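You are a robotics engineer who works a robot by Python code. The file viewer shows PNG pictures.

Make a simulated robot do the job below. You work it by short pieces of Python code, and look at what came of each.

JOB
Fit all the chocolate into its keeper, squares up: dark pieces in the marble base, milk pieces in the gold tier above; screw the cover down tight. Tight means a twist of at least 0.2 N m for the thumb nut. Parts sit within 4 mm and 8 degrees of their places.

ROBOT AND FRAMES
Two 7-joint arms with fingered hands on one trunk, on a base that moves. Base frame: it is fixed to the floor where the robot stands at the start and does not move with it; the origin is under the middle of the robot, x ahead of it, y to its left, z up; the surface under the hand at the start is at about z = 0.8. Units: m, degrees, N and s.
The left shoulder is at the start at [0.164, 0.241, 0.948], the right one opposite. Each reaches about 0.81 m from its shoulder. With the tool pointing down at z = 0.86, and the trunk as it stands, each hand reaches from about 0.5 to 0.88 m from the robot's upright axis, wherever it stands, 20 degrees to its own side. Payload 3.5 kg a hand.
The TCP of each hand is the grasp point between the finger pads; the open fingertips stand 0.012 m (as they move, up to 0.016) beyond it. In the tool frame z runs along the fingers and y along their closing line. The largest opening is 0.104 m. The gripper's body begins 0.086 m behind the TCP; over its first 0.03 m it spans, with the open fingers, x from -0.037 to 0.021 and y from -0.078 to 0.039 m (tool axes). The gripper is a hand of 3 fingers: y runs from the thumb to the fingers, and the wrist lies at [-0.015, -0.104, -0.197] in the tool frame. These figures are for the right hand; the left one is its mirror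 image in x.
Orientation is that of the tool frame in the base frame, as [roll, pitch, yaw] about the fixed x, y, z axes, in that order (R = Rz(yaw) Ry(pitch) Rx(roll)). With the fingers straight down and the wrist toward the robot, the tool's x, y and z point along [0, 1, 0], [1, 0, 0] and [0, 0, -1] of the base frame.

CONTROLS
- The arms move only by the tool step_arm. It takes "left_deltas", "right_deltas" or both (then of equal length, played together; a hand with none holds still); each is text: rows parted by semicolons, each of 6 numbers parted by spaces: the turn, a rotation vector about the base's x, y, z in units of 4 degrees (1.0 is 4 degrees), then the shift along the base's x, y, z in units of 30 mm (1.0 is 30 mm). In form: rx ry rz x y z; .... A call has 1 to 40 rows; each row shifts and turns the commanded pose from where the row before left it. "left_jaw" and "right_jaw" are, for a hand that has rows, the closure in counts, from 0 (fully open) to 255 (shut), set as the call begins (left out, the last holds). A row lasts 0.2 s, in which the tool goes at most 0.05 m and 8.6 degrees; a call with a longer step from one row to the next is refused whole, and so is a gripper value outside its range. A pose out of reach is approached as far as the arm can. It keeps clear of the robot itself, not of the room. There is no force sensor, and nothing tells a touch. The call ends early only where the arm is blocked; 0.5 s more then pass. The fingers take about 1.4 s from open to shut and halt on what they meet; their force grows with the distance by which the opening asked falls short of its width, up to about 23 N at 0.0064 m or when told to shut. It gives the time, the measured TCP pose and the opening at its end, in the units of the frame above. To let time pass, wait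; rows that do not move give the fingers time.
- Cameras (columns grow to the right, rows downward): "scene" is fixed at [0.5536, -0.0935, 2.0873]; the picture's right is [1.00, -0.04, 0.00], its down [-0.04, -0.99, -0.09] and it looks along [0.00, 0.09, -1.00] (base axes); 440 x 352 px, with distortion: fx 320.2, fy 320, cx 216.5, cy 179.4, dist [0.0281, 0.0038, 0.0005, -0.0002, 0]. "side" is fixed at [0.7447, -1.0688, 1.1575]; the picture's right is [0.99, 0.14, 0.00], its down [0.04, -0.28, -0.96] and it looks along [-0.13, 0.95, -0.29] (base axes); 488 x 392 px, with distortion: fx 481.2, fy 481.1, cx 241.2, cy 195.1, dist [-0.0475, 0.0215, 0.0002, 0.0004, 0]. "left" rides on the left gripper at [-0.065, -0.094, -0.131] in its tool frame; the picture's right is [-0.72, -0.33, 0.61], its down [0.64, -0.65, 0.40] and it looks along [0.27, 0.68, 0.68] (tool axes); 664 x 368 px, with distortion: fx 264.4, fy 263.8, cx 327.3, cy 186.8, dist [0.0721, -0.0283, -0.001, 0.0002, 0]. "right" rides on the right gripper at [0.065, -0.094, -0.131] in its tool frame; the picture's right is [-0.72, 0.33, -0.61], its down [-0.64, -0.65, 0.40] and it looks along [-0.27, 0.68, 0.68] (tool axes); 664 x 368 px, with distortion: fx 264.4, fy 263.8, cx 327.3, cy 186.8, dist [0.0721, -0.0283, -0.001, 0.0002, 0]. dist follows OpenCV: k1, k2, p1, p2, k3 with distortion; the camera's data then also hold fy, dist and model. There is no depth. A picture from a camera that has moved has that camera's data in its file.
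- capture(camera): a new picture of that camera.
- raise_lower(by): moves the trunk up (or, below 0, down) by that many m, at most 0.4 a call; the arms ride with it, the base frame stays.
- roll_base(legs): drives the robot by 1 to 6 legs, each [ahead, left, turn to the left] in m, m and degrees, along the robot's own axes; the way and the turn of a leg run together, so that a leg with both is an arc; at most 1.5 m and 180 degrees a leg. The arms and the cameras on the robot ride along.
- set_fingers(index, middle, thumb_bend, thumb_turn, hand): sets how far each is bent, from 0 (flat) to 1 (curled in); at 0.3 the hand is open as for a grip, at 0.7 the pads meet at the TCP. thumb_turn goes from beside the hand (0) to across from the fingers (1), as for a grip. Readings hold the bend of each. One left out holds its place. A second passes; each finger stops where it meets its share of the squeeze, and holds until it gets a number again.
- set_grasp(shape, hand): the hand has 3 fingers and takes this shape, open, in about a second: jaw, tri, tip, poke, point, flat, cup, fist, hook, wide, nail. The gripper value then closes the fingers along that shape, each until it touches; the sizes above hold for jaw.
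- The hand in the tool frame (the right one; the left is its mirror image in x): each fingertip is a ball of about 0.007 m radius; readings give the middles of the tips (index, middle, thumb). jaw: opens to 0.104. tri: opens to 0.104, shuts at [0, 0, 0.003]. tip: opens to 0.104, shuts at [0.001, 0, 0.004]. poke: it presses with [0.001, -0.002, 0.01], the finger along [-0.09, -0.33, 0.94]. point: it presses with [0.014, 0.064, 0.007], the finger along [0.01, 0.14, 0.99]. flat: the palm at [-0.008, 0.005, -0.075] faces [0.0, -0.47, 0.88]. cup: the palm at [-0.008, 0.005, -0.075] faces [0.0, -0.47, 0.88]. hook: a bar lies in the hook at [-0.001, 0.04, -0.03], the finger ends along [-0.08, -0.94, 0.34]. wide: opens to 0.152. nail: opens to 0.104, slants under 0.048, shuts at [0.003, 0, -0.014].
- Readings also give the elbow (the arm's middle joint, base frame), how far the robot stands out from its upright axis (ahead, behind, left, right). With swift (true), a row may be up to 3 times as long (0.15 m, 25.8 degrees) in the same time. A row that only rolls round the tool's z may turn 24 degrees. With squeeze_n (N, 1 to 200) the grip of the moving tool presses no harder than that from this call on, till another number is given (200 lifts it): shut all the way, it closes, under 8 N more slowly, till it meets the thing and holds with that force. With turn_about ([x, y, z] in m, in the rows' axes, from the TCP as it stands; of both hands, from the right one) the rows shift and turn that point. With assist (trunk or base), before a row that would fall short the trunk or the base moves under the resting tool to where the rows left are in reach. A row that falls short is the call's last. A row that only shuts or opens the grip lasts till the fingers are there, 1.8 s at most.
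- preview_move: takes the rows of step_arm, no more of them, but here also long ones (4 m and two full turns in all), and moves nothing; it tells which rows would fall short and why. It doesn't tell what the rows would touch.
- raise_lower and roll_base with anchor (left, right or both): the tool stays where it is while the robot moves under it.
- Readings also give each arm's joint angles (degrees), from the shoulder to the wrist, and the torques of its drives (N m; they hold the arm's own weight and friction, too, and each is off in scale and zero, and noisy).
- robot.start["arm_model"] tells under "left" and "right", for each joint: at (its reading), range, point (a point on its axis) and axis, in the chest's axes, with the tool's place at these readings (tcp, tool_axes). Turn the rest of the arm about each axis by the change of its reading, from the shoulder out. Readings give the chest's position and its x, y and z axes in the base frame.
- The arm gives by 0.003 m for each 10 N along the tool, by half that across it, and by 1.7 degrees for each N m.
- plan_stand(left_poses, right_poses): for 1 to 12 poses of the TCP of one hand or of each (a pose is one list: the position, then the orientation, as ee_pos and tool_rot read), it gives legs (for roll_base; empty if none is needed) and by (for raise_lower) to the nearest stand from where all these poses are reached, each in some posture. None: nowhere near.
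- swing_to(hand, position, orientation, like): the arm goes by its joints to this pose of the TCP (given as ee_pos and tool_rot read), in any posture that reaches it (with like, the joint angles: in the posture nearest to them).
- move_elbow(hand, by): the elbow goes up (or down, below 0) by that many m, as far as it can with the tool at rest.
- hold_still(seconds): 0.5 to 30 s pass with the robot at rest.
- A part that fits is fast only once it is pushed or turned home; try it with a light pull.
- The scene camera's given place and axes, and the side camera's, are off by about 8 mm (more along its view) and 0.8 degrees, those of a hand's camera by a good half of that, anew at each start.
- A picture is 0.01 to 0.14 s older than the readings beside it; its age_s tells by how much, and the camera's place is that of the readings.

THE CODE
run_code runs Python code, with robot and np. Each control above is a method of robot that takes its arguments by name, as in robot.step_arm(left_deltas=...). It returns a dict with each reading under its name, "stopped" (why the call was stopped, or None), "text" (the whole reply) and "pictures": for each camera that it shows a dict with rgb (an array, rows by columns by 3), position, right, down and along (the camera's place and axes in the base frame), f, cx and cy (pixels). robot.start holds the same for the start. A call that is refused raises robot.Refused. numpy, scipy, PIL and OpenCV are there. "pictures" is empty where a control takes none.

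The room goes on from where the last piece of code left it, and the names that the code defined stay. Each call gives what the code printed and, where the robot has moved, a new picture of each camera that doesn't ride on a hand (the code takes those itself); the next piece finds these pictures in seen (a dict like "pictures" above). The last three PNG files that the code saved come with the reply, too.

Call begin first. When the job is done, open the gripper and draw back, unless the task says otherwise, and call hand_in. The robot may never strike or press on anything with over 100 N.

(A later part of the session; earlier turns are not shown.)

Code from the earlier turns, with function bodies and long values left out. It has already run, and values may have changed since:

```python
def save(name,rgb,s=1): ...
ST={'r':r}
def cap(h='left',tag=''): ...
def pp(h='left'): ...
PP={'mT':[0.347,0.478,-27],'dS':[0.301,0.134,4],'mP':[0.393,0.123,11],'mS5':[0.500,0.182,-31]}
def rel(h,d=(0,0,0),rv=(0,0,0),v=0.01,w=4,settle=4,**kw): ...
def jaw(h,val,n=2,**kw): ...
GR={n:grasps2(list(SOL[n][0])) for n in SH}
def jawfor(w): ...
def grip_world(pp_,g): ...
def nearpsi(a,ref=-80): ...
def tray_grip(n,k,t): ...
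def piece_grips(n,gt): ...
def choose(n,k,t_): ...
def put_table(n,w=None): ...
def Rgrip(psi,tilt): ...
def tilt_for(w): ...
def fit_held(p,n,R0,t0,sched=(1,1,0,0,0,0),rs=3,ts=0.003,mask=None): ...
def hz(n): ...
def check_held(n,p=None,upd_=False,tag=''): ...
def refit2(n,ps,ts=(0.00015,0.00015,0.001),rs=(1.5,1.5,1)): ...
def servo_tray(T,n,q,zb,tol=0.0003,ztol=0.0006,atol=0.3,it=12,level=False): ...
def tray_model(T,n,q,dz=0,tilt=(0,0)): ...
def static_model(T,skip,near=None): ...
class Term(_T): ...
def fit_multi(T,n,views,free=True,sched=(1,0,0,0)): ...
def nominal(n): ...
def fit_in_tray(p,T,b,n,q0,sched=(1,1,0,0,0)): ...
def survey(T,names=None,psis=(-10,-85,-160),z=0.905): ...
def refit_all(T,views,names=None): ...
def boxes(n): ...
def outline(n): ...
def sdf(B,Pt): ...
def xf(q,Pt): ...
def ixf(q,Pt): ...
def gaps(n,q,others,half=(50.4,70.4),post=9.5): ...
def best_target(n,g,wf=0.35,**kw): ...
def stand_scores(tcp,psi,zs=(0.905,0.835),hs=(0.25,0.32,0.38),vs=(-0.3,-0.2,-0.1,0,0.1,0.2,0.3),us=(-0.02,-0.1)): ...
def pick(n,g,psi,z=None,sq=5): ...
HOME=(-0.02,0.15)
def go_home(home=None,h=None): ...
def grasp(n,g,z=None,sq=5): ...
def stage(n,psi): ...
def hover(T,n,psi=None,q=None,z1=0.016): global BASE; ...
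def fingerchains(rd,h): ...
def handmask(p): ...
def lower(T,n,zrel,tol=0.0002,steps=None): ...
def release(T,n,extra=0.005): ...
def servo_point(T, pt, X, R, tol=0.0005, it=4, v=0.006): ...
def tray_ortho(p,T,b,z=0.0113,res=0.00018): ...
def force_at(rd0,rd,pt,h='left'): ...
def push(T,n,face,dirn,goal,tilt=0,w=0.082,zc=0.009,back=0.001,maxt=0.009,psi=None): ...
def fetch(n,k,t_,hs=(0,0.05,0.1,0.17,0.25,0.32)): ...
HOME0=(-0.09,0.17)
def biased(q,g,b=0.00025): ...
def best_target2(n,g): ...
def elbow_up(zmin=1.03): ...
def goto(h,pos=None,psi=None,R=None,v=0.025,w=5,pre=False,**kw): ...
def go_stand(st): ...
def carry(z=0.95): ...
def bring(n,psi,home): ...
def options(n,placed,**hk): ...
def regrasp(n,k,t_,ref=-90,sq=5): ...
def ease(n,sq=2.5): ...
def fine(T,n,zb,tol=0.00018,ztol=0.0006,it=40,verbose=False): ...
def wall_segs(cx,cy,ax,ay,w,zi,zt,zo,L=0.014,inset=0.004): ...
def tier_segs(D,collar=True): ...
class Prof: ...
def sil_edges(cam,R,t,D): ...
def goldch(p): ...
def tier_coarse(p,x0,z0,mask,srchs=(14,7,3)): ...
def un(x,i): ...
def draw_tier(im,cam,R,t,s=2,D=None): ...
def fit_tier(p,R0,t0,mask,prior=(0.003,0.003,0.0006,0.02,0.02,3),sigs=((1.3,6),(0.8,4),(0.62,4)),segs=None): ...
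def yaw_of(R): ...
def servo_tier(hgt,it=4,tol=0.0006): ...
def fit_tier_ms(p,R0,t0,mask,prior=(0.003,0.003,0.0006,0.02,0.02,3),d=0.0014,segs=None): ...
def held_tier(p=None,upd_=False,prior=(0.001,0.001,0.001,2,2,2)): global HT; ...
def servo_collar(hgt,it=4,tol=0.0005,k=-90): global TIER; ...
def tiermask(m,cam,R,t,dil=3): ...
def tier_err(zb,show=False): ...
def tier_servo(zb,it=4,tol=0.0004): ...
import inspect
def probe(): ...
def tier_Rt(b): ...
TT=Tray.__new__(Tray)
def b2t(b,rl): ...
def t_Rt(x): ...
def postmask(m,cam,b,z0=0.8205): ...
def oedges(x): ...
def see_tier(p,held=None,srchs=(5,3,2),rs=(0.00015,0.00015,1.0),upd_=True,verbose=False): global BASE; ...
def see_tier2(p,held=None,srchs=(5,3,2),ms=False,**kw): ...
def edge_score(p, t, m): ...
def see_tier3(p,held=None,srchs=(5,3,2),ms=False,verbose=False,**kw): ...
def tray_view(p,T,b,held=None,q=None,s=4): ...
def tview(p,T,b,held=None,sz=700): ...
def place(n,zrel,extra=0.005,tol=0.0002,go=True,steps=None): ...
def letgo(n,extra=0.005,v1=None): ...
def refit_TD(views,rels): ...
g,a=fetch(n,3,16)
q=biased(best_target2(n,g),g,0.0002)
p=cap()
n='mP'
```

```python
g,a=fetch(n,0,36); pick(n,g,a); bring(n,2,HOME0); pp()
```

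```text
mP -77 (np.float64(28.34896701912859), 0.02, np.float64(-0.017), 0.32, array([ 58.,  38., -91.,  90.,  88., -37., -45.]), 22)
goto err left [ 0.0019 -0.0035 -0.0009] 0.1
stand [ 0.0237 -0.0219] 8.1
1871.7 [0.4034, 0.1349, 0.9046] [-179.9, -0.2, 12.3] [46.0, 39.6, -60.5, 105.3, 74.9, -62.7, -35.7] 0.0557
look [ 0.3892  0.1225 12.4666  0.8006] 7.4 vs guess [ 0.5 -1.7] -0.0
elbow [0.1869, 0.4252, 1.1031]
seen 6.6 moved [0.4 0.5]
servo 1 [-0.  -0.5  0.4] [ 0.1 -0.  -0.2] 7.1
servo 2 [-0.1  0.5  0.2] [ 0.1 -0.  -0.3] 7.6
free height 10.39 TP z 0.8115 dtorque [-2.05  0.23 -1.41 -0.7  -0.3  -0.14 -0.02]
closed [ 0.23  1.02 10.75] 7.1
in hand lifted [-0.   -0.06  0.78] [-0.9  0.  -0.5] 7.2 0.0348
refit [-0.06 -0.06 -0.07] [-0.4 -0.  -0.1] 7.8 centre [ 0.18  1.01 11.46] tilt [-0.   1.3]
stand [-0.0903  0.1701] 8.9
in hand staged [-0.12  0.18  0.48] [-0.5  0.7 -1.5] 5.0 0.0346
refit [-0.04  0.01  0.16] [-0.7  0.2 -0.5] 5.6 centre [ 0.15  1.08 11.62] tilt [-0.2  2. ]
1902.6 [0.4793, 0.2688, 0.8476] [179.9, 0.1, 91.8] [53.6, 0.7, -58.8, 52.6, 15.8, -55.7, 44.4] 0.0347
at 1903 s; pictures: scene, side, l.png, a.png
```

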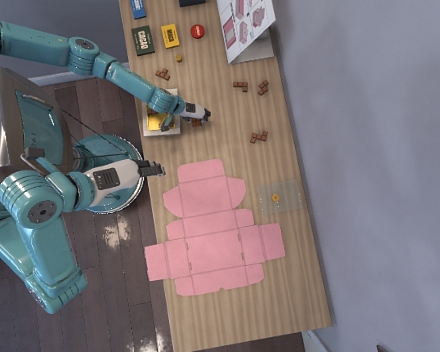

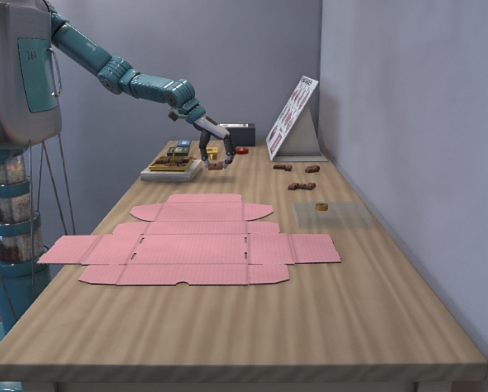

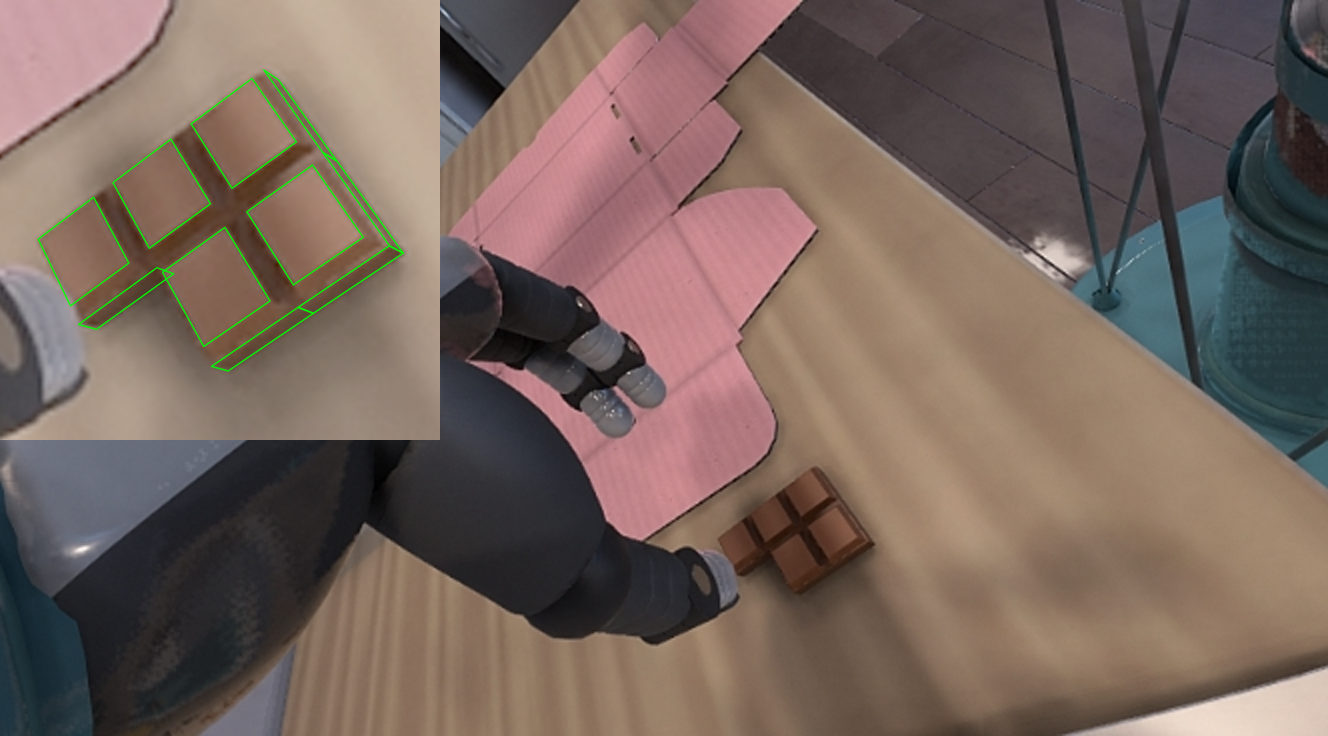

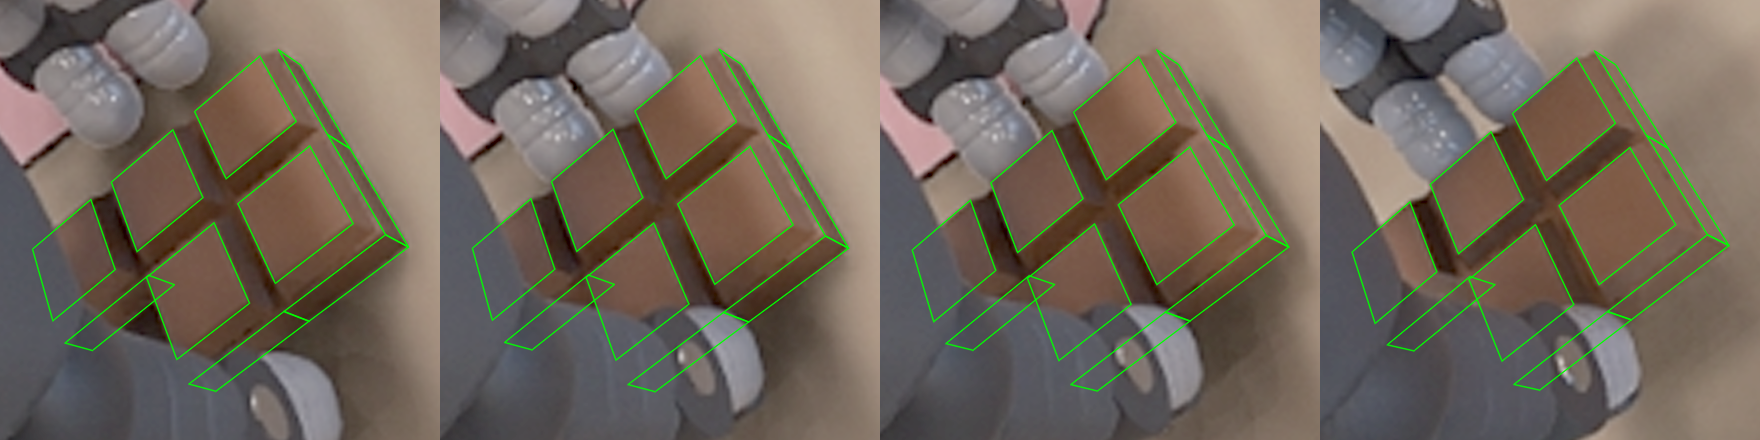

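```python
q=biased(best_target2(n,g),g,0.0002); hover(TT,n,q=q); print(TT.rel,TT.score); p=cap(); refit2(n,ST['obs']+[p]); save('t.png',tview(p,TT,TT.see(p,n),n)); pp()
```

```text
target offset [-0.19 -0.38  0.  ] {'wall': 0.99, 'mZ': 0.9, 'mI': 0.89}
tray [ 0.3345  0.311   3.5047 -0.0001]
tray servo z=40.0 1 [-0.79 -0.01  0.27] -0.4 tilt [-1.7 -0.8]
in hand  [ 0.06 -0.03  0.01] [-0.3 -0.2  0.5] 5.8 0.0348
in hand  [ 0.13 -0.03  0.05] [-0.5  0.2 -0.5] 6.1 0.0348
tray servo z=16.0 2 [-0.47  0.14 -0.14] 0.11 tilt [-0.8 -0. ]
in hand  [ 0.42 -0.14 -0.17] [-0.5  0.2  0.7] 6.1 0.0346
[-0.0005 -0.0003  1.3783] 2.2608341460785657
refit [ 0.25 -0.07 -0.08] [-0.3  0.6  0.2] 6.6 centre [ 0.46  1.04 11.54] tilt [-0.8  2.3]
1910.0 [0.3688, 0.288, 0.8639] [-178.8, 0.2, 92.9] [41.0, 17.8, -60.1, 93.2, 11.7, -75.1, 54.1] 0.0346
at 1910 s; pictures: scene, side, t.png
```

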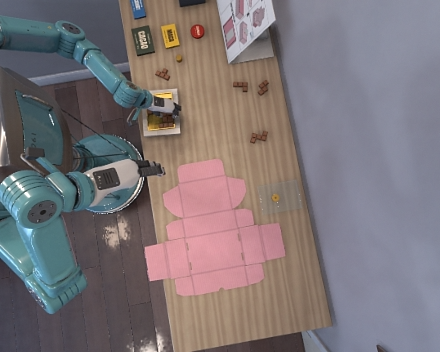

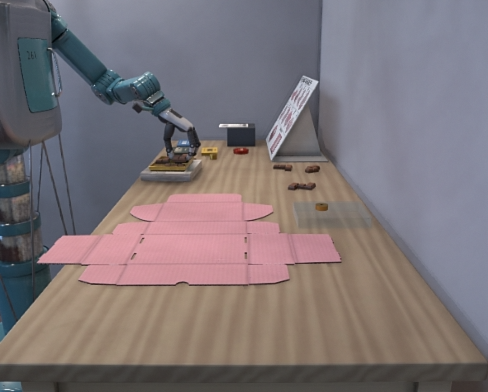

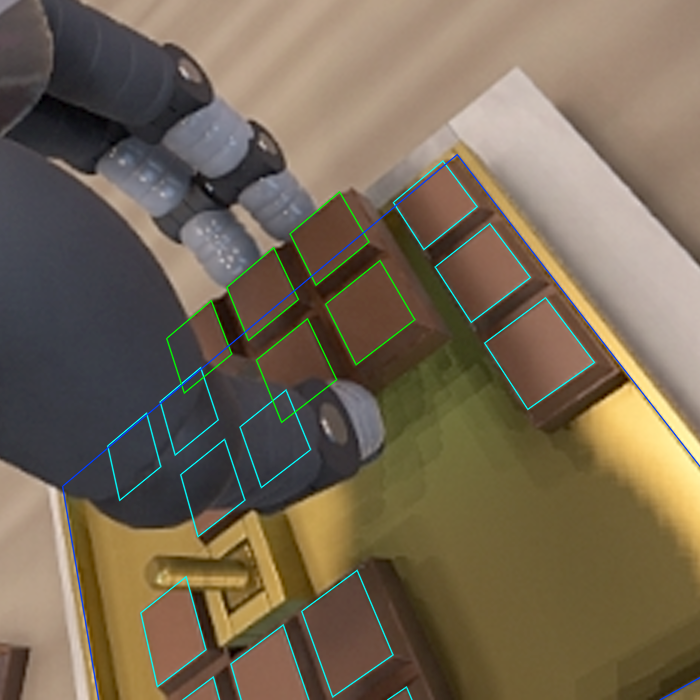

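```python
if place(n,0.0060,extra=0.005): survey(TT,psis=(20,-30,-80)); print(TT.rel)
```

```text
tray servo z=12.5 4 [0.54 0.14 0.52] 0.15 tilt [-1.  -0.6]
in hand  [-0.27  0.09  0.27] [-0.2  0.7 -1.5] 5.9 0.0347
tray servo z=8.0 2 [-0.39  0.36  0.21] 0.19 tilt [-1.2 -0.6]
in hand  [-0.01 -0.02 -0.02] [ 0.2  0.8 -0.2] 6.0 0.0345
fine 27 [ 0.13 -0.26 -0.16  0.2 ]
in hand  [-0.06  0.04  0.3 ] [ 0.3 -0.1  0.1] 5.6 0.0343
F [-0.6  0.1  1.7] [-0.0003 -0.0003  1.269 ] 2.1
released [-0.57  0.4  -0.63] 6.0
mZ xy,deg [-0.32 -0.34 -0.17] z -0.29 tilt [-0.2 -0.2] 8.9
mI xy,deg [ 0.34 -0.68 -0.22] z -0.52 tilt [0.5 0.4] 12.0
mS5 xy,deg [-0.76  0.32  0.83] z 0.30 tilt [ 0.3 -0.1] 10.7
mP xy,deg [-0.12 -0.05 -0.57] z -0.49 tilt [-0.3  0. ] 10.6
[-0.0003 -0.0003  1.1383]
at 1946 s; pictures: scene, side, t.png, s.png
```

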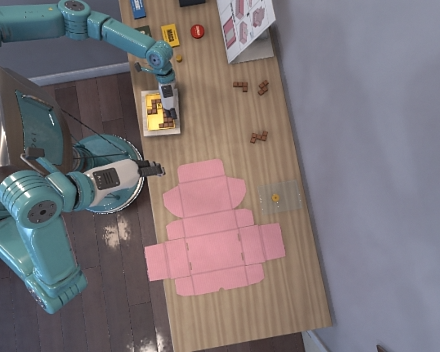

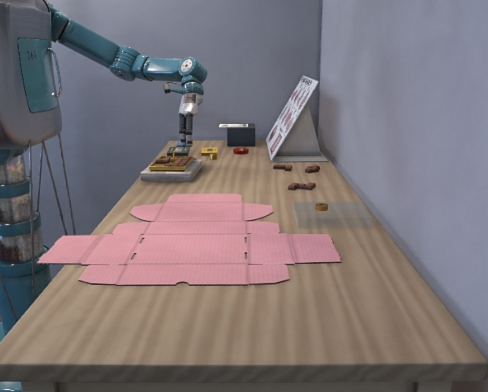

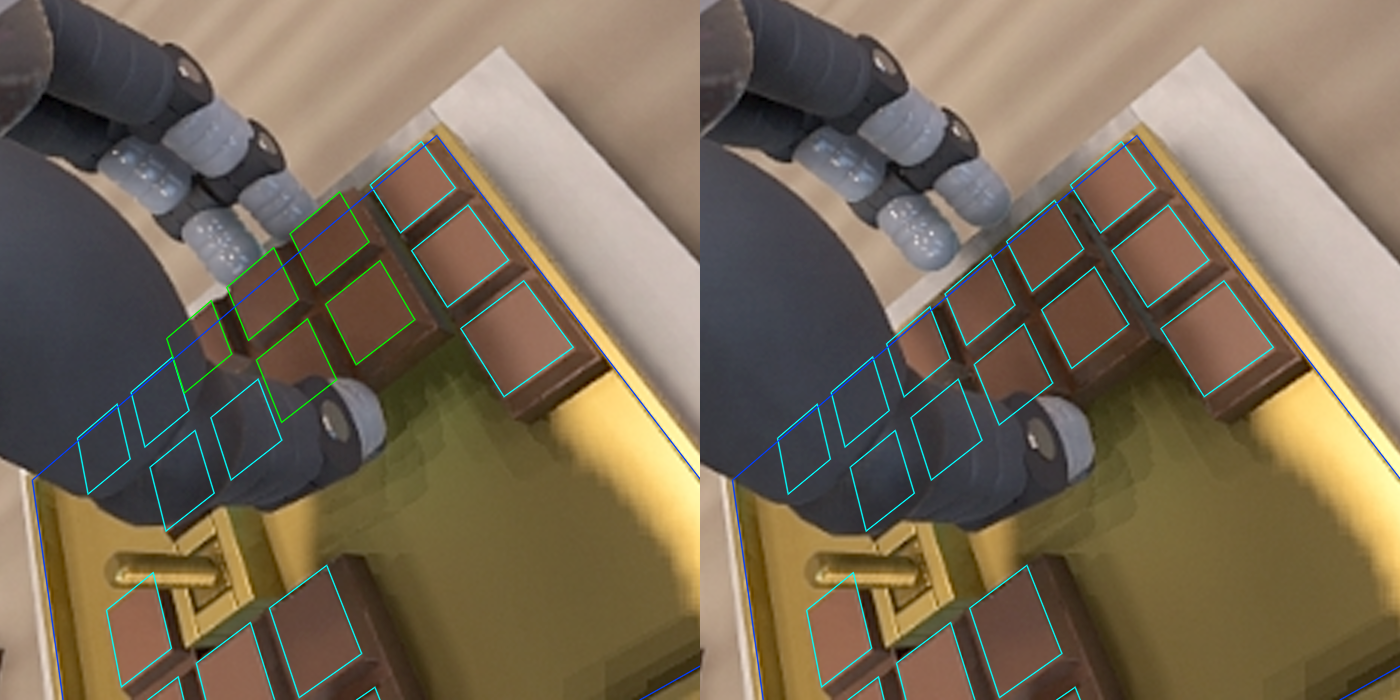

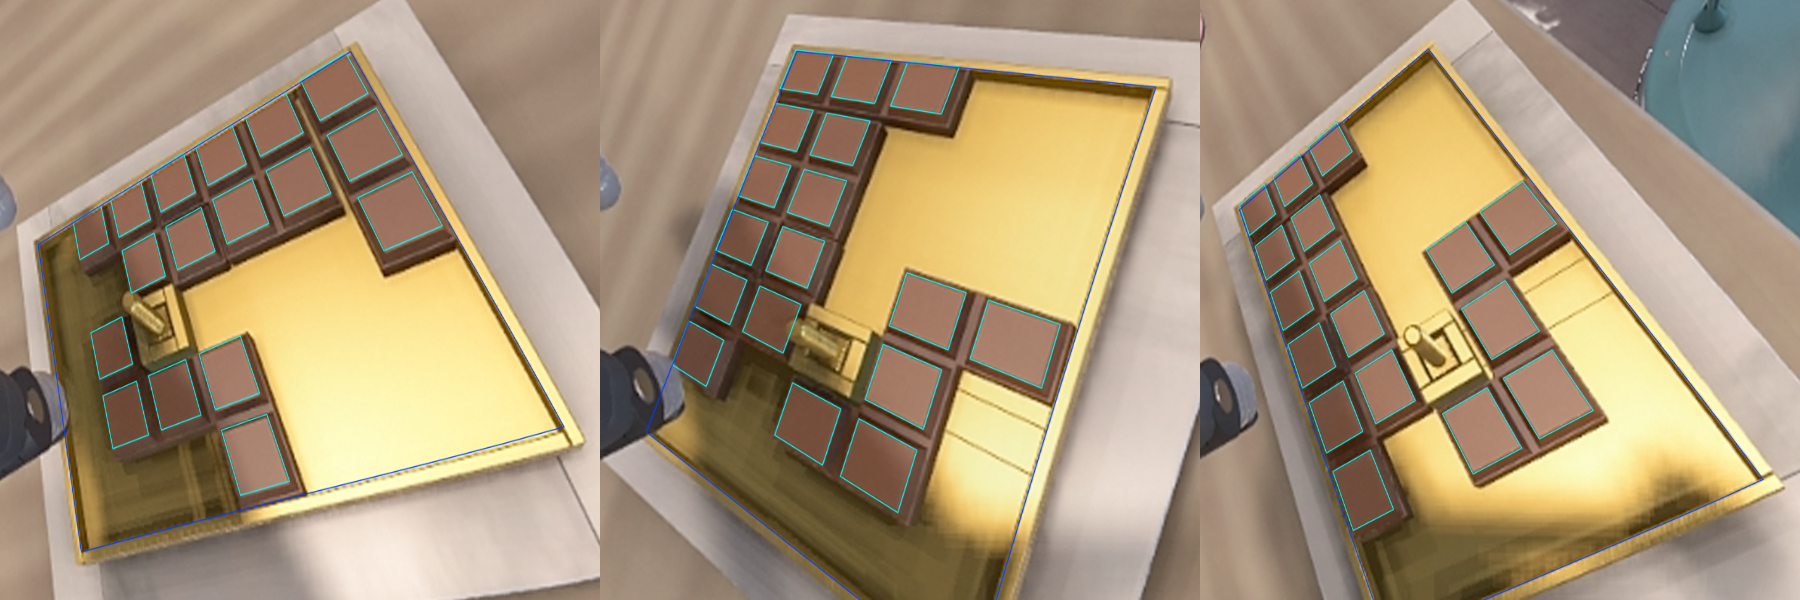

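```python
for w in (0.082,0.098):
    r=jaw('left',jawfor(w),5); print(w,r['left_fingertips'])
print(Rgrip(0,5).round(2))
```

```text
0.082 [[-0.0086, 0.0483, 0.0038], [0.0088, 0.0488, 0.004], [-0.0001, -0.0502, 0.0033]]
0.098 [[-0.0085, 0.0544, 0.0041], [0.0093, 0.0561, 0.0046], [0.0004, -0.0565, 0.0022]]
[[ 0.    1.   -0.09]
 [ 1.   -0.    0.  ]
 [ 0.   -0.09 -1.  ]]
at 1950 s; pictures: scene, side
```

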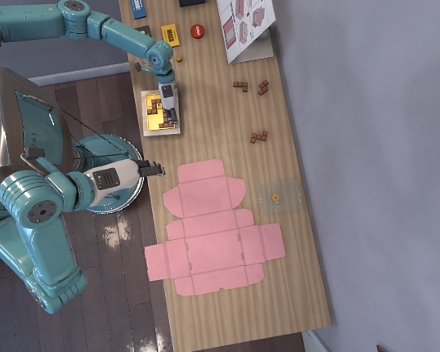

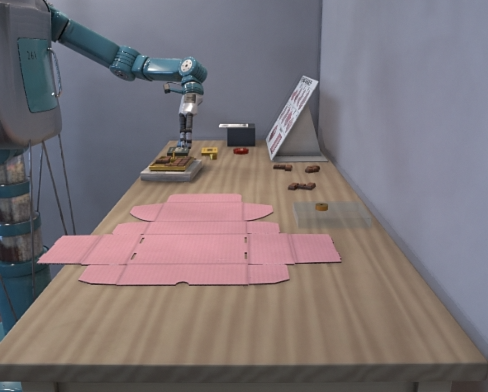

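```python
src=inspect.getsource(push).replace("psi=None):","psi=None,step=0.0005):").replace("rel('left',dw*0.001,v=0.0005,settle=3); tot+=0.001","rel('left',dw*step,v=0.0005,settle=3); tot+=step").replace("'%.0f'%(tot*1000)","'%.1f'%(tot*1000)")
exec(src)
push(TT,'mS5',(-0.0304,0.032),(1,0),-0.25,tilt=-8,zc=0.009,back=0.0012,maxt=0.007)
survey(TT,psis=(20,-30,-80)); print(TT.rel)
```

```text
point 1 [-1.   1.  -0.7]
point 2 [ 0.8 -0.7  0.1]
point 2 [0.1 0.5 1. ]
1.5 [-0.17  0.52  0.24] [-0.2  0.1  0.7] [-0.0003, -0.0501, 0.0035]
goto err left [ 0.0009 -0.0035 -0.0019] 0.5
mZ xy,deg [-0.36 -0.31 -0.28] z 0.26 tilt [-0.5 -0.3] 7.5
mI xy,deg [ 0.55 -0.48  0.02] z 0.08 tilt [0.1 0.2] 6.7
mS5 xy,deg [-0.07  0.42 -0.01] z 0.49 tilt [0.2 0.1] 8.8
mP xy,deg [-0.17  0.2  -0.46] z 0.26 tilt [-0.2  0. ] 7.7
[-0.0005 -0.0004  1.1247]
at 1973 s; pictures: scene, side, s.png
```

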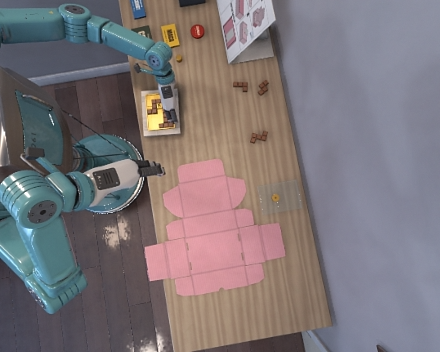

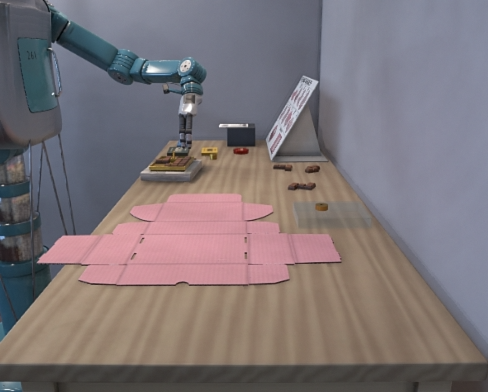

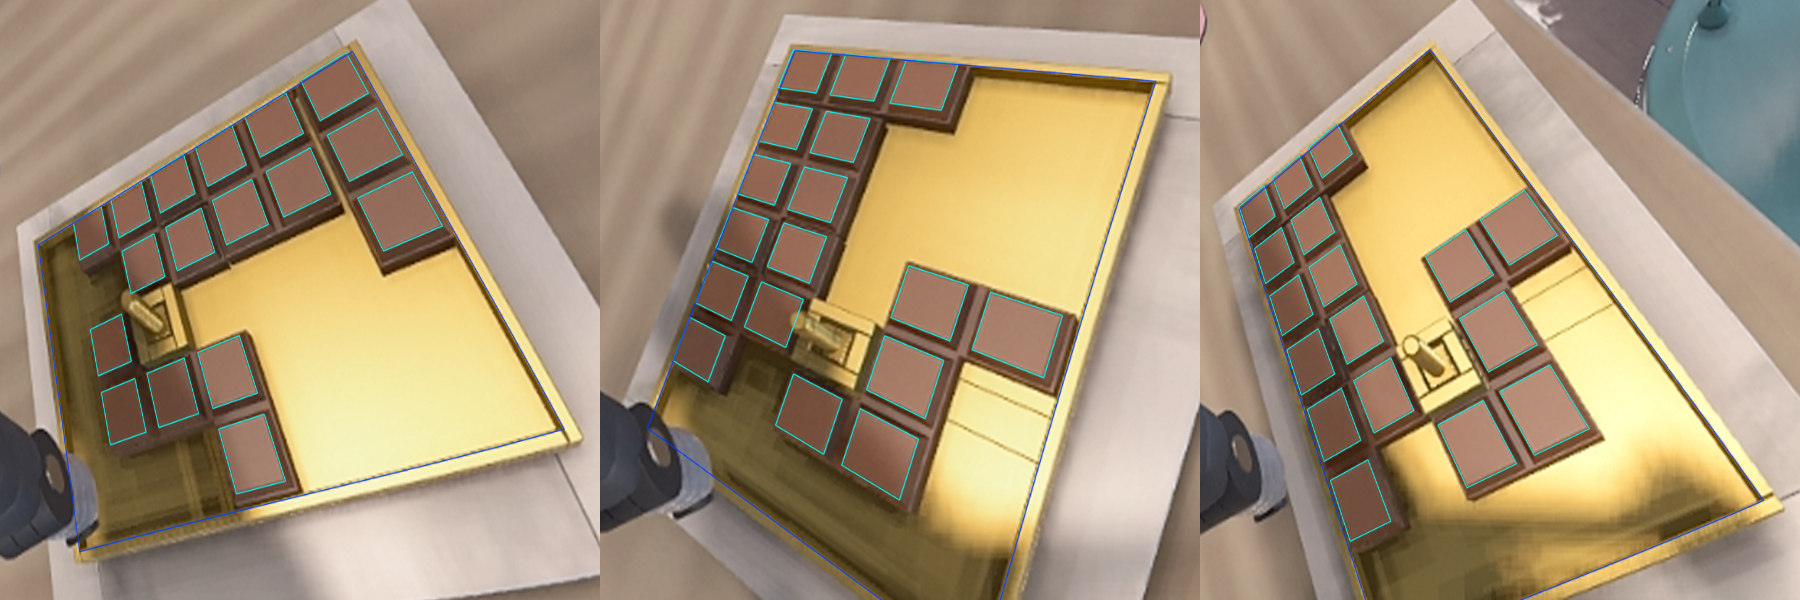

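```python
for n,k,t_ in (('mS',3,16),('mS',1,-24),('mZ5',2,-36),('mZ5',0,44),('mT',0,120),('mJ',2,-100),('mJ',3,0),('mJ',1,-5)):
    print(n,k,t_,[(round(nearpsi(grip_world(PP[n],g)[1],-60)),g['w']) for g in piece_grips(n,tray_grip(n,k,t_))])
choose('mS',3,16)
```

```text
mS 3 16 [(-53, np.float64(39.0)), (-233, np.float64(39.0))]
mS 1 -24 [(-233, np.float64(39.0)), (-53, np.float64(39.0))]
mZ5 2 -36 [(-198, np.float64(59.0)), (-18, np.float64(59.0))]
mZ5 0 44 [(-18, np.float64(59.0)), (-198, np.float64(59.0))]
mT 0 120 [(-208, np.float64(59.0))]
mJ 2 -100 [(85, np.float64(19.0))]
mJ 3 0 [(-185, np.float64(59.0))]
mJ 1 -5 [(-5, np.float64(59.0))]
mS None
at 1973 s; pictures: none, as the robot has not moved
```

```python
n='mS'; print([(g['k'],g['t'],g['w'],round(g['m'],1),round(g['off'])) for g in GR[n] if g['k'] in(0,2)][:20])
print(choose(n,0,20))
g,a=fetch(n,0,20)
```

```text
[(0, np.float64(20.0), np.float64(39.0), np.float64(0.3), 10), (2, np.float64(0.0), np.float64(39.0), np.float64(0.3), 10)]
mS ({'k': 0, 't': np.float64(20.0), 'w': np.float64(39.0), 'm': np.float64(0.3000000000000007), 'off': np.float64(10.0), 'c': array([30., 20.]), 'tgt': (0, array([0, 0])), 'kt': 0}, np.float64(37.0), (np.float64(22.96071437799698), 0.02, np.float64(0.013), 0.05, array([104.,  27., -73.,  53.,  47., -76.,  56.]), 23))
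({'k': 0, 't': np.float64(20.0), 'w': np.float64(39.0), 'm': np.float64(0.3000000000000007), 'off': np.float64(10.0), 'c': array([30., 20.]), 'tgt': (0, array([0, 0])), 'kt': 0}, np.float64(37.0), (np.float64(22.96071437799698), 0.02, np.float64(0.013), 0.05, array([104.,  27., -73.,  53.,  47., -76.,  56.]), 23))
mS 37 (np.float64(22.96071437799698), 0.02, np.float64(0.013), 0.05, array([104.,  27., -73.,  53.,  47., -76.,  56.]), 23)
stand [0.0171 0.0113] 8.7
trunk 0.17 left z 0.9295 elbow [0.2309, 0.4819, 0.9839]
elbow 0.9839 -> [0.2184, 0.5297, 1.1116]
trunk 0.05 left z 0.9302 elbow [0.2809, 0.524, 0.9679]
elbow 0.9679 -> [0.2502, 0.543, 1.0346]
slower (True, np.float64(15.539531177690016), np.float64(30.806768724345446), array([118.,  21., -84.,  41.,  61., -77.,  49.]))
1995.7 [0.7589, 0.4185, 0.9053] [-180.0, -0.3, 127.0] [119.1, 20.2, -84.8, 40.0, 61.5, -77.1, 48.5] 0.0551
look [ 0.7458  0.383  36.0784  0.8004] 5.2 vs guess [ 0.1 -0.2] -0.9
elbow [0.397, 0.394, 1.0454]
at 1996 s; pictures: scene, side, l.png
```

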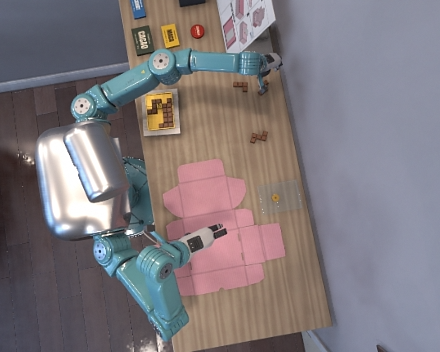

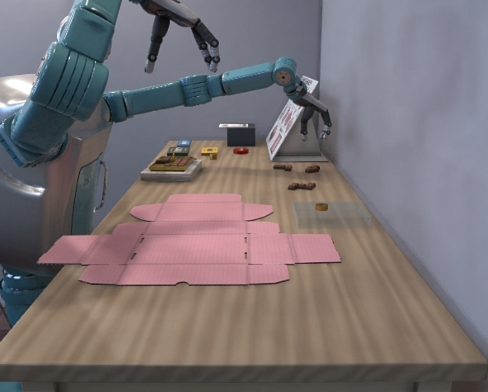

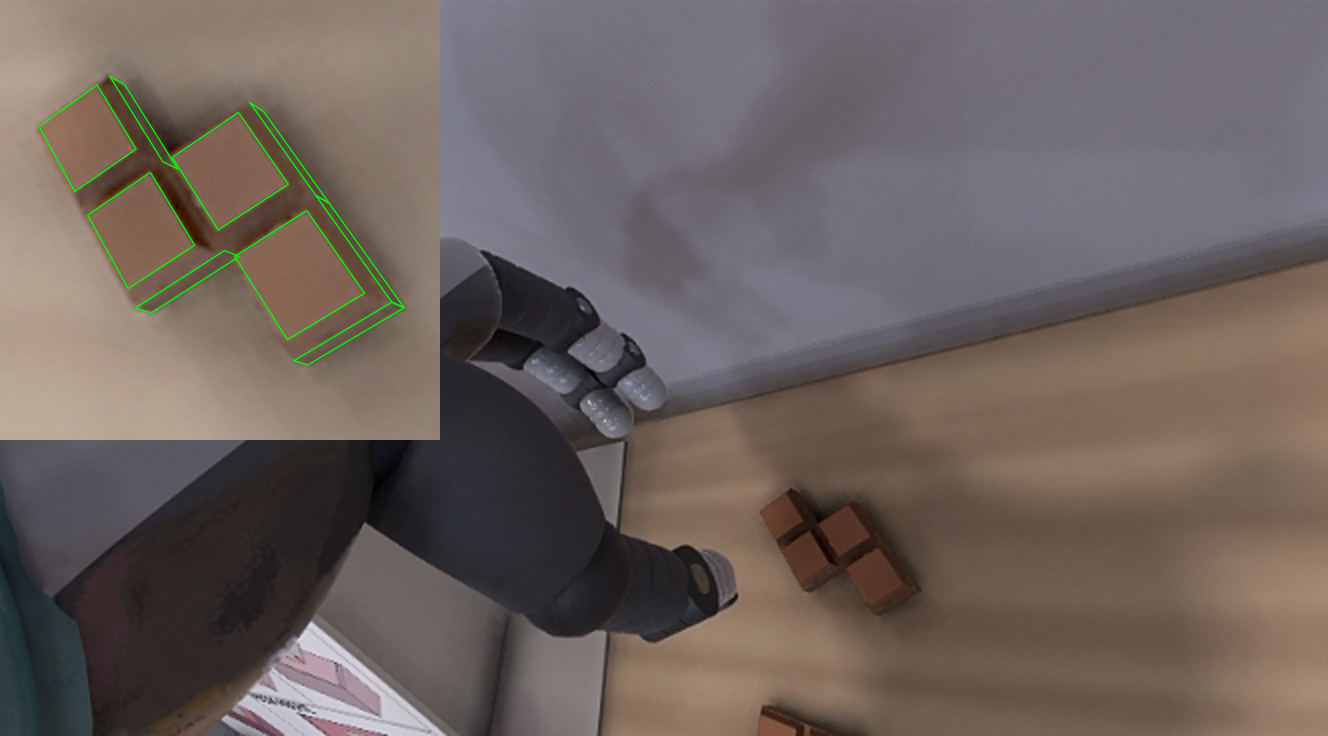

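```python
pick(n,g,a); print(ST['r']['left_elbow']); bring(n,-45,HOME); pp(); put_table(n); rel('left',(0,0,0.05),v=0.01,settle=1)
g=regrasp(n,3,16,ref=-135); print(g); pp()
```

```text
seen 4.7 moved [-0.6 -0.6]
servo 1 [-0.8 -0.3  0.3] [ 0.  -0.4  0. ] 5.0
servo 3 [0.4 0.4 0.5] [-0.   0.2  0. ] 4.8
free height 10.85 TP z 0.8127 dtorque [-2.23  0.05 -0.91  0.4   0.2  -0.2  -0.04]
closed [ -9.64 -11.16  11.  ] 5.5
in hand lifted [0.01 0.04 1.42] [-1.2  1.1  0.1] 5.4 0.0347
refit [0.   0.1  0.11] [ 0.2  0.1 -0.1] 7.5 centre [ -9.52 -10.94  12.53] tilt [-0.9 -1.4]
[0.3889, 0.4072, 1.0177]
slower (True, np.float64(15.07662133748454), np.float64(31.994222441623535), array([117.,  53., -71., 106.,  81., -81.,  34.]))
goto err left [-0.003  -0.0024 -0.0013] 0.5
trunk 0.32 left z 1.2209 elbow [0.2611, 0.4534, 1.2664]
stand [-0.0167  0.1496] 8.8
in hand staged [-0.24  0.21  0.32] [ 1.8  0.9 -0.5] 5.1 0.0311
refit [-0.34  0.23  0.31] [ 1.6  0.6 -0.3] 5.3 centre [ -9.81 -10.85  12.84] tilt [ 0.8 -2. ]
2034.5 [0.4814, 0.2702, 0.8446] [-179.9, -0.3, 45.1] [54.1, 20.6, -68.2, 72.6, 58.0, -46.9, -9.1] 0.0311
put mS [0.4658 0.2718 0.8012] -44.5 4.8
slower (False, np.float64(11.735040178191825), np.float64(0.0), array([  72.,  -12.,  -72.,    2.,   94.,  -92., -133.]))
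Traceback (most recent call last):
  File "code78", line 6, in regrasp
    pick(n,g,ref,sq=sq); sheet('a.png',ST['gi'],3); return g
    ~~~~^^^^^^^^^^^^^^^
  File "code53", line 6, in pick
    goto('left',(c[0],c[1],zz+0.05),psi,v=0.015,left_jaw=w)
    ~~~~^^^^^^^^^^^^^^^^^^^^^^^^^^^^^^^^^^^^^^^^^^^^^^^^^^^
  File "code70", line 9, in goto
    print('slower',e); return _goto(h,pos,psi,R,v*0.6,w*0.6,pre,**kw)
                              ~~~~~^^^^^^^^^^^^^^^^^^^^^^^^^^^^^^^^^^
  File "code18", line 20, in goto
    if (not ok or worst>12) and not force: raise Unsafe(str((ok,worst,marg,q.round())))
                                           ^^^^^^^^^^^^^^^^^^^^^^^^^^^^^^^^^^^^^^^^^^^^
Unsafe: (False, np.float64(10.90440132891272), np.float64(0.146099583929729), array([  72.,  -12.,  -72.,    2.,   94.,  -92., -133.]))
at 2040 s; pictures: scene, side, a.png
```

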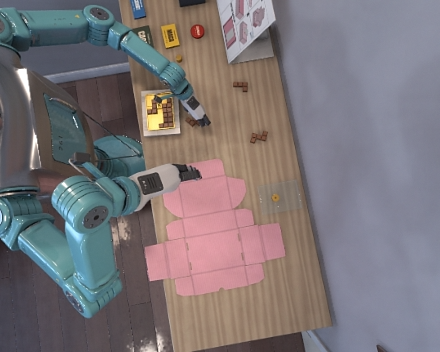

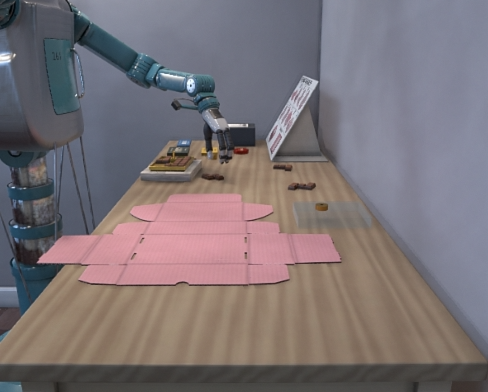

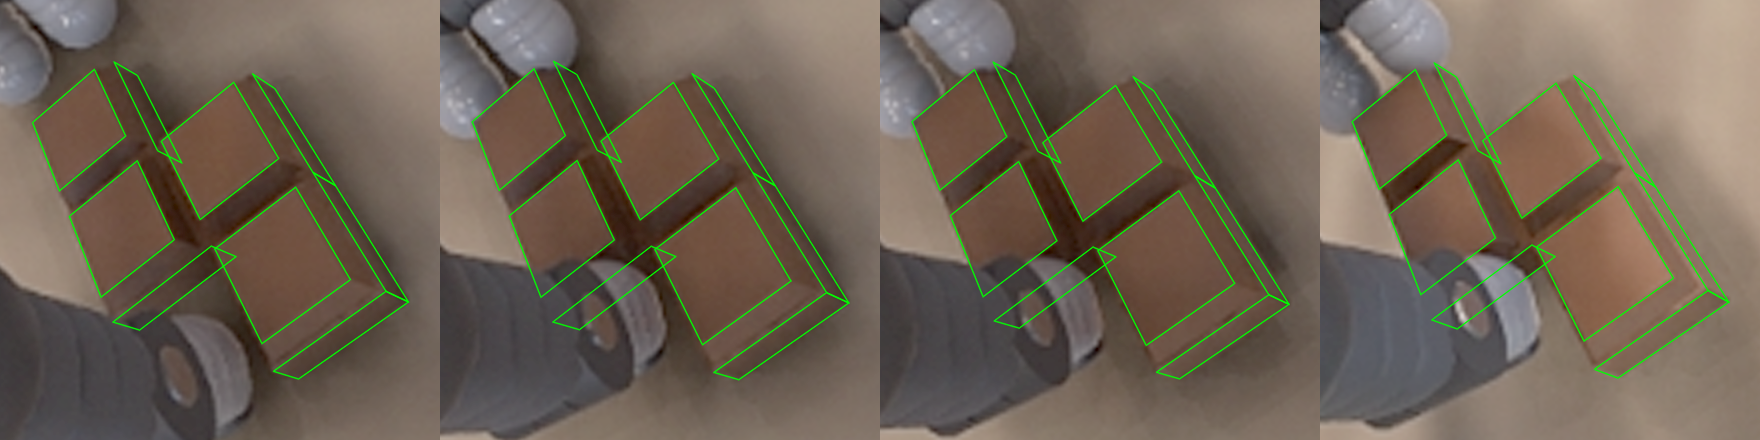

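```python
g,a=fetch(n,3,16); pick(n,g,a); bring(n,-88,HOME); pp()
```

```text
mS 46 (np.float64(28.38602476263332), -0.04, np.float64(0.005), 0.32, array([ 59.,  25., -89.,  74.,  25., -75., 104.]), 28)
stand [-0.0417  0.0075] 8.7
2048.7 [0.4691, 0.269, 0.906] [-179.9, 0.0, 135.7] [49.7, 24.5, -57.6, 90.5, 12.7, -95.2, 83.7] 0.0543
look [  0.4449   0.2784 -44.5034   0.8009] 5.4 vs guess [ 0.4 -0.2] -0.0
elbow [0.1633, 0.3778, 1.0821]
seen 4.2 moved [0.1 0.5]
servo 1 [ 0.  -0.6 -0.1] [-0.4 -0.  -0.1] 4.1
servo 3 [0.  0.2 0.1] [-0.3 -0.1  0. ] 4.4
free height 11.21 TP z 0.812 dtorque [-1.42  0.04 -0.51 -0.81  0.34  0.02 -0.01]
closed [ 4.4  -2.1  10.97] 3.9
in hand lifted [ 0.03 -0.04  0.5 ] [-0.5 -0.5 -0.1] 4.1 0.0344
refit [-0.02  0.06  0.33] [ 0.   0.  -0.6] 4.7 centre [ 4.36 -2.03 11.79] tilt [-0.8 -0.3]
stand [-0.0185  0.1487] 8.8
in hand staged [-0.2   0.07  0.56] [ 1.1  0.1 -0.9] 5.9 0.034
refit [-0.15  0.09  0.18] [ 1.5  0.4 -0.4] 6.4 centre [ 4.25 -2.07 11.97] tilt [-0.4  1.2]
2081.1 [0.4779, 0.2697, 0.8466] [179.9, -0.1, 2.2] [60.9, 7.0, -61.0, 39.4, 88.4, -67.7, -79.9] 0.0349
at 2081 s; pictures: scene, side, l.png, a.png
```

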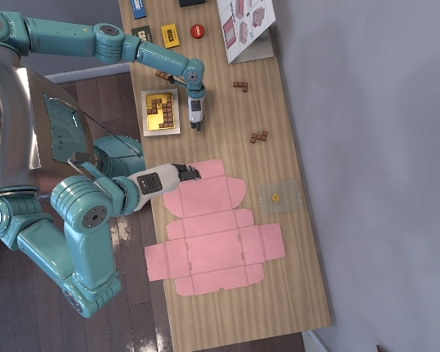

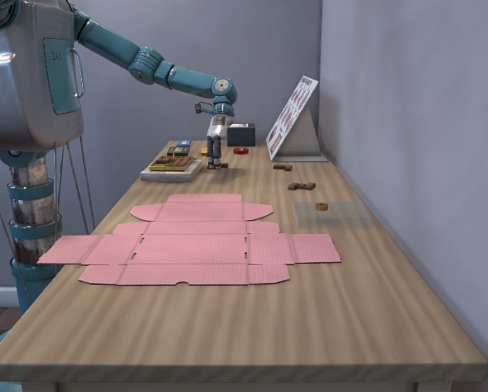

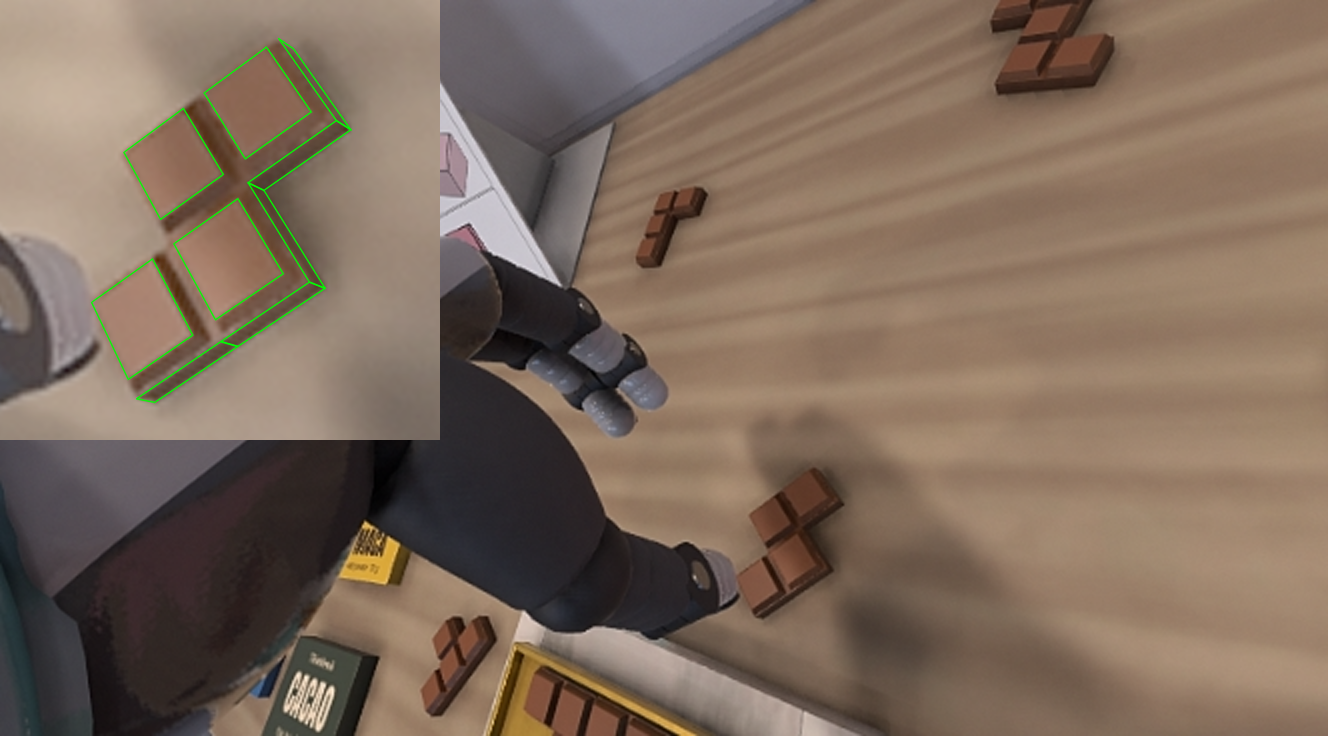

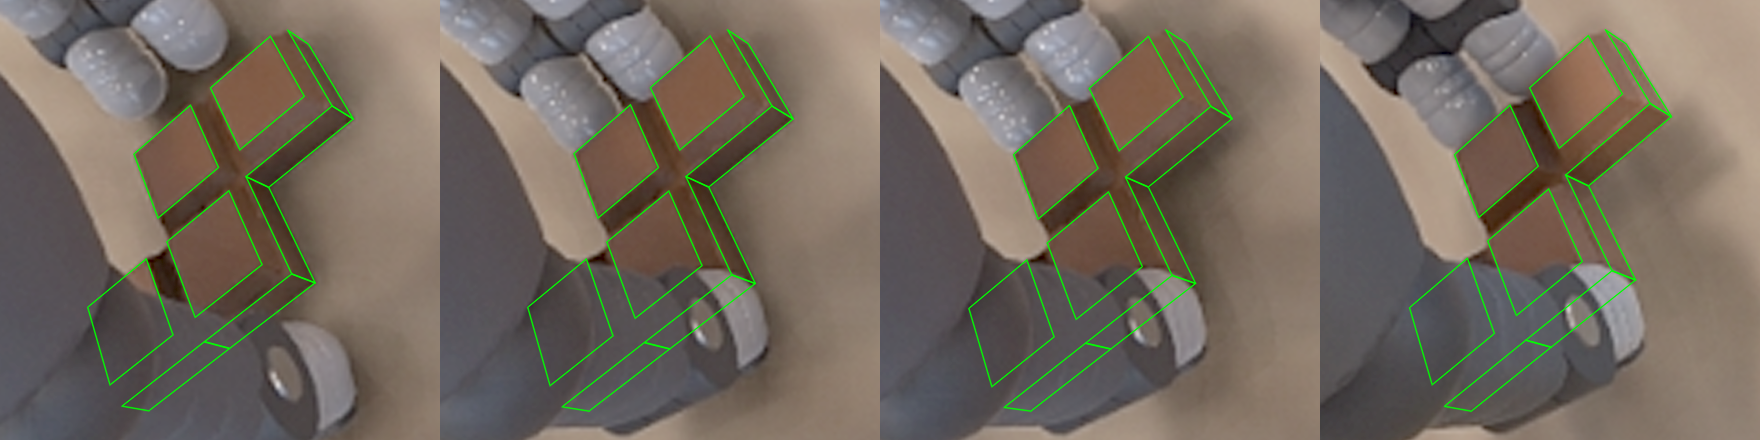

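```python
q=biased(best_target2(n,g),g,0.0002); hover(TT,n,q=q); print(TT.rel,TT.score); p=cap(); refit2(n,ST['obs']+[p])
if place(n,0.0060,extra=0.004): survey(TT,psis=(-10,-85,-160)); print(TT.rel)
```

```text
target offset [-0.11  0.11  0.03] {'wall': 0.69, 'mI': 1.61, 'mP': 0.74}
tray [ 0.3342  0.3106  3.1084 -0.0001]
tray servo z=40.0 1 [-1.13 -0.3  -1.44] -0.31 tilt [ 0.6 -1.1]
in hand  [ 0.11 -0.02  0.  ] [ 0.3  0.4 -0.1] 6.5 0.0349
in hand  [ 0.07 -0.03 -0.12] [ 0.1  0.3 -0.1] 6.2 0.0349
tray servo z=16.0 2 [-0.36  0.35 -0.1 ] 0.25 tilt [ 0.6 -1.3]
in hand  [ 0.07 -0.01 -0.05] [ 0.2 -0.1  0.1] 7.1 0.0349
[-0.0005 -0.0004  1.0369] 2.274992689524227
refit [ 0.05 -0.1  -0.16] [ 0.6 -0.  -0.1] 6.6 centre [ 4.3  -2.22 11.81] tilt [-0.4  1.8]
tray servo z=12.5 4 [-1.13 -0.13  0.57] 0.21 tilt [ 0.6 -1.7]
in hand  [-0.01  0.    0.03] [ 0.6 -0.3 -0.1] 6.7 0.0349
tray servo z=8.0 4 [-0.55 -0.33 -0.55] 0.28 tilt [ 0.7 -1.8]
in hand  [-0.24  0.1   0.84] [-1.1 -1.1 -0.8] 9.5 0.0353
fine 17 [-0.01 -0.06  0.03  0.25]
in hand  [-0.17  0.07  1.69] [ 0.2 -2.4 -0.7] 8.8 0.0342
F [ 0.2 -0.4 -0.9] [-0.0007 -0.0004  1.0849] 2.06
NOT released
at 2108 s; pictures: scene, side, t.png
```

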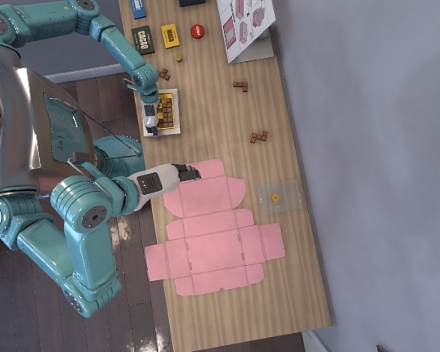

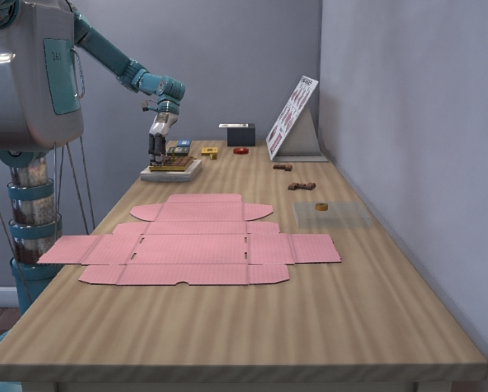

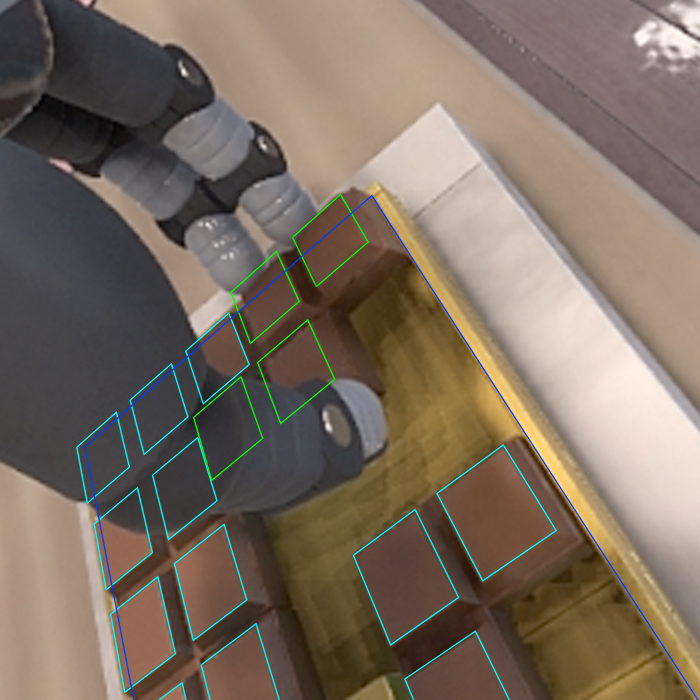

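```python
letgo(n,0.004); survey(TT,psis=(-10,-85,-160)); print(TT.rel)
```

```text
released [ 0.67 -0.1  -0.94] 7.1
mZ xy,deg [-0.28 -0.39 -0.21] z 0.06 tilt [-0.1 -0.3] 7.3
mI xy,deg [ 0.37 -0.24 -0.13] z 0.39 tilt [0.7 0.2] 8.0
mS5 xy,deg [ 0.03  0.27 -0.01] z 0.23 tilt [-0.2 -0.4] 8.6
mP xy,deg [-0.11  0.15 -0.54] z 0.19 tilt [-0.  -0.2] 8.4
mS xy,deg [ 0.53 -0.1  -0.41] z 0.35 tilt [0.5 0.1] 8.0
[-0.0005 -0.0003  0.9647]
at 2124 s; pictures: scene, side, t.png, s.png
```

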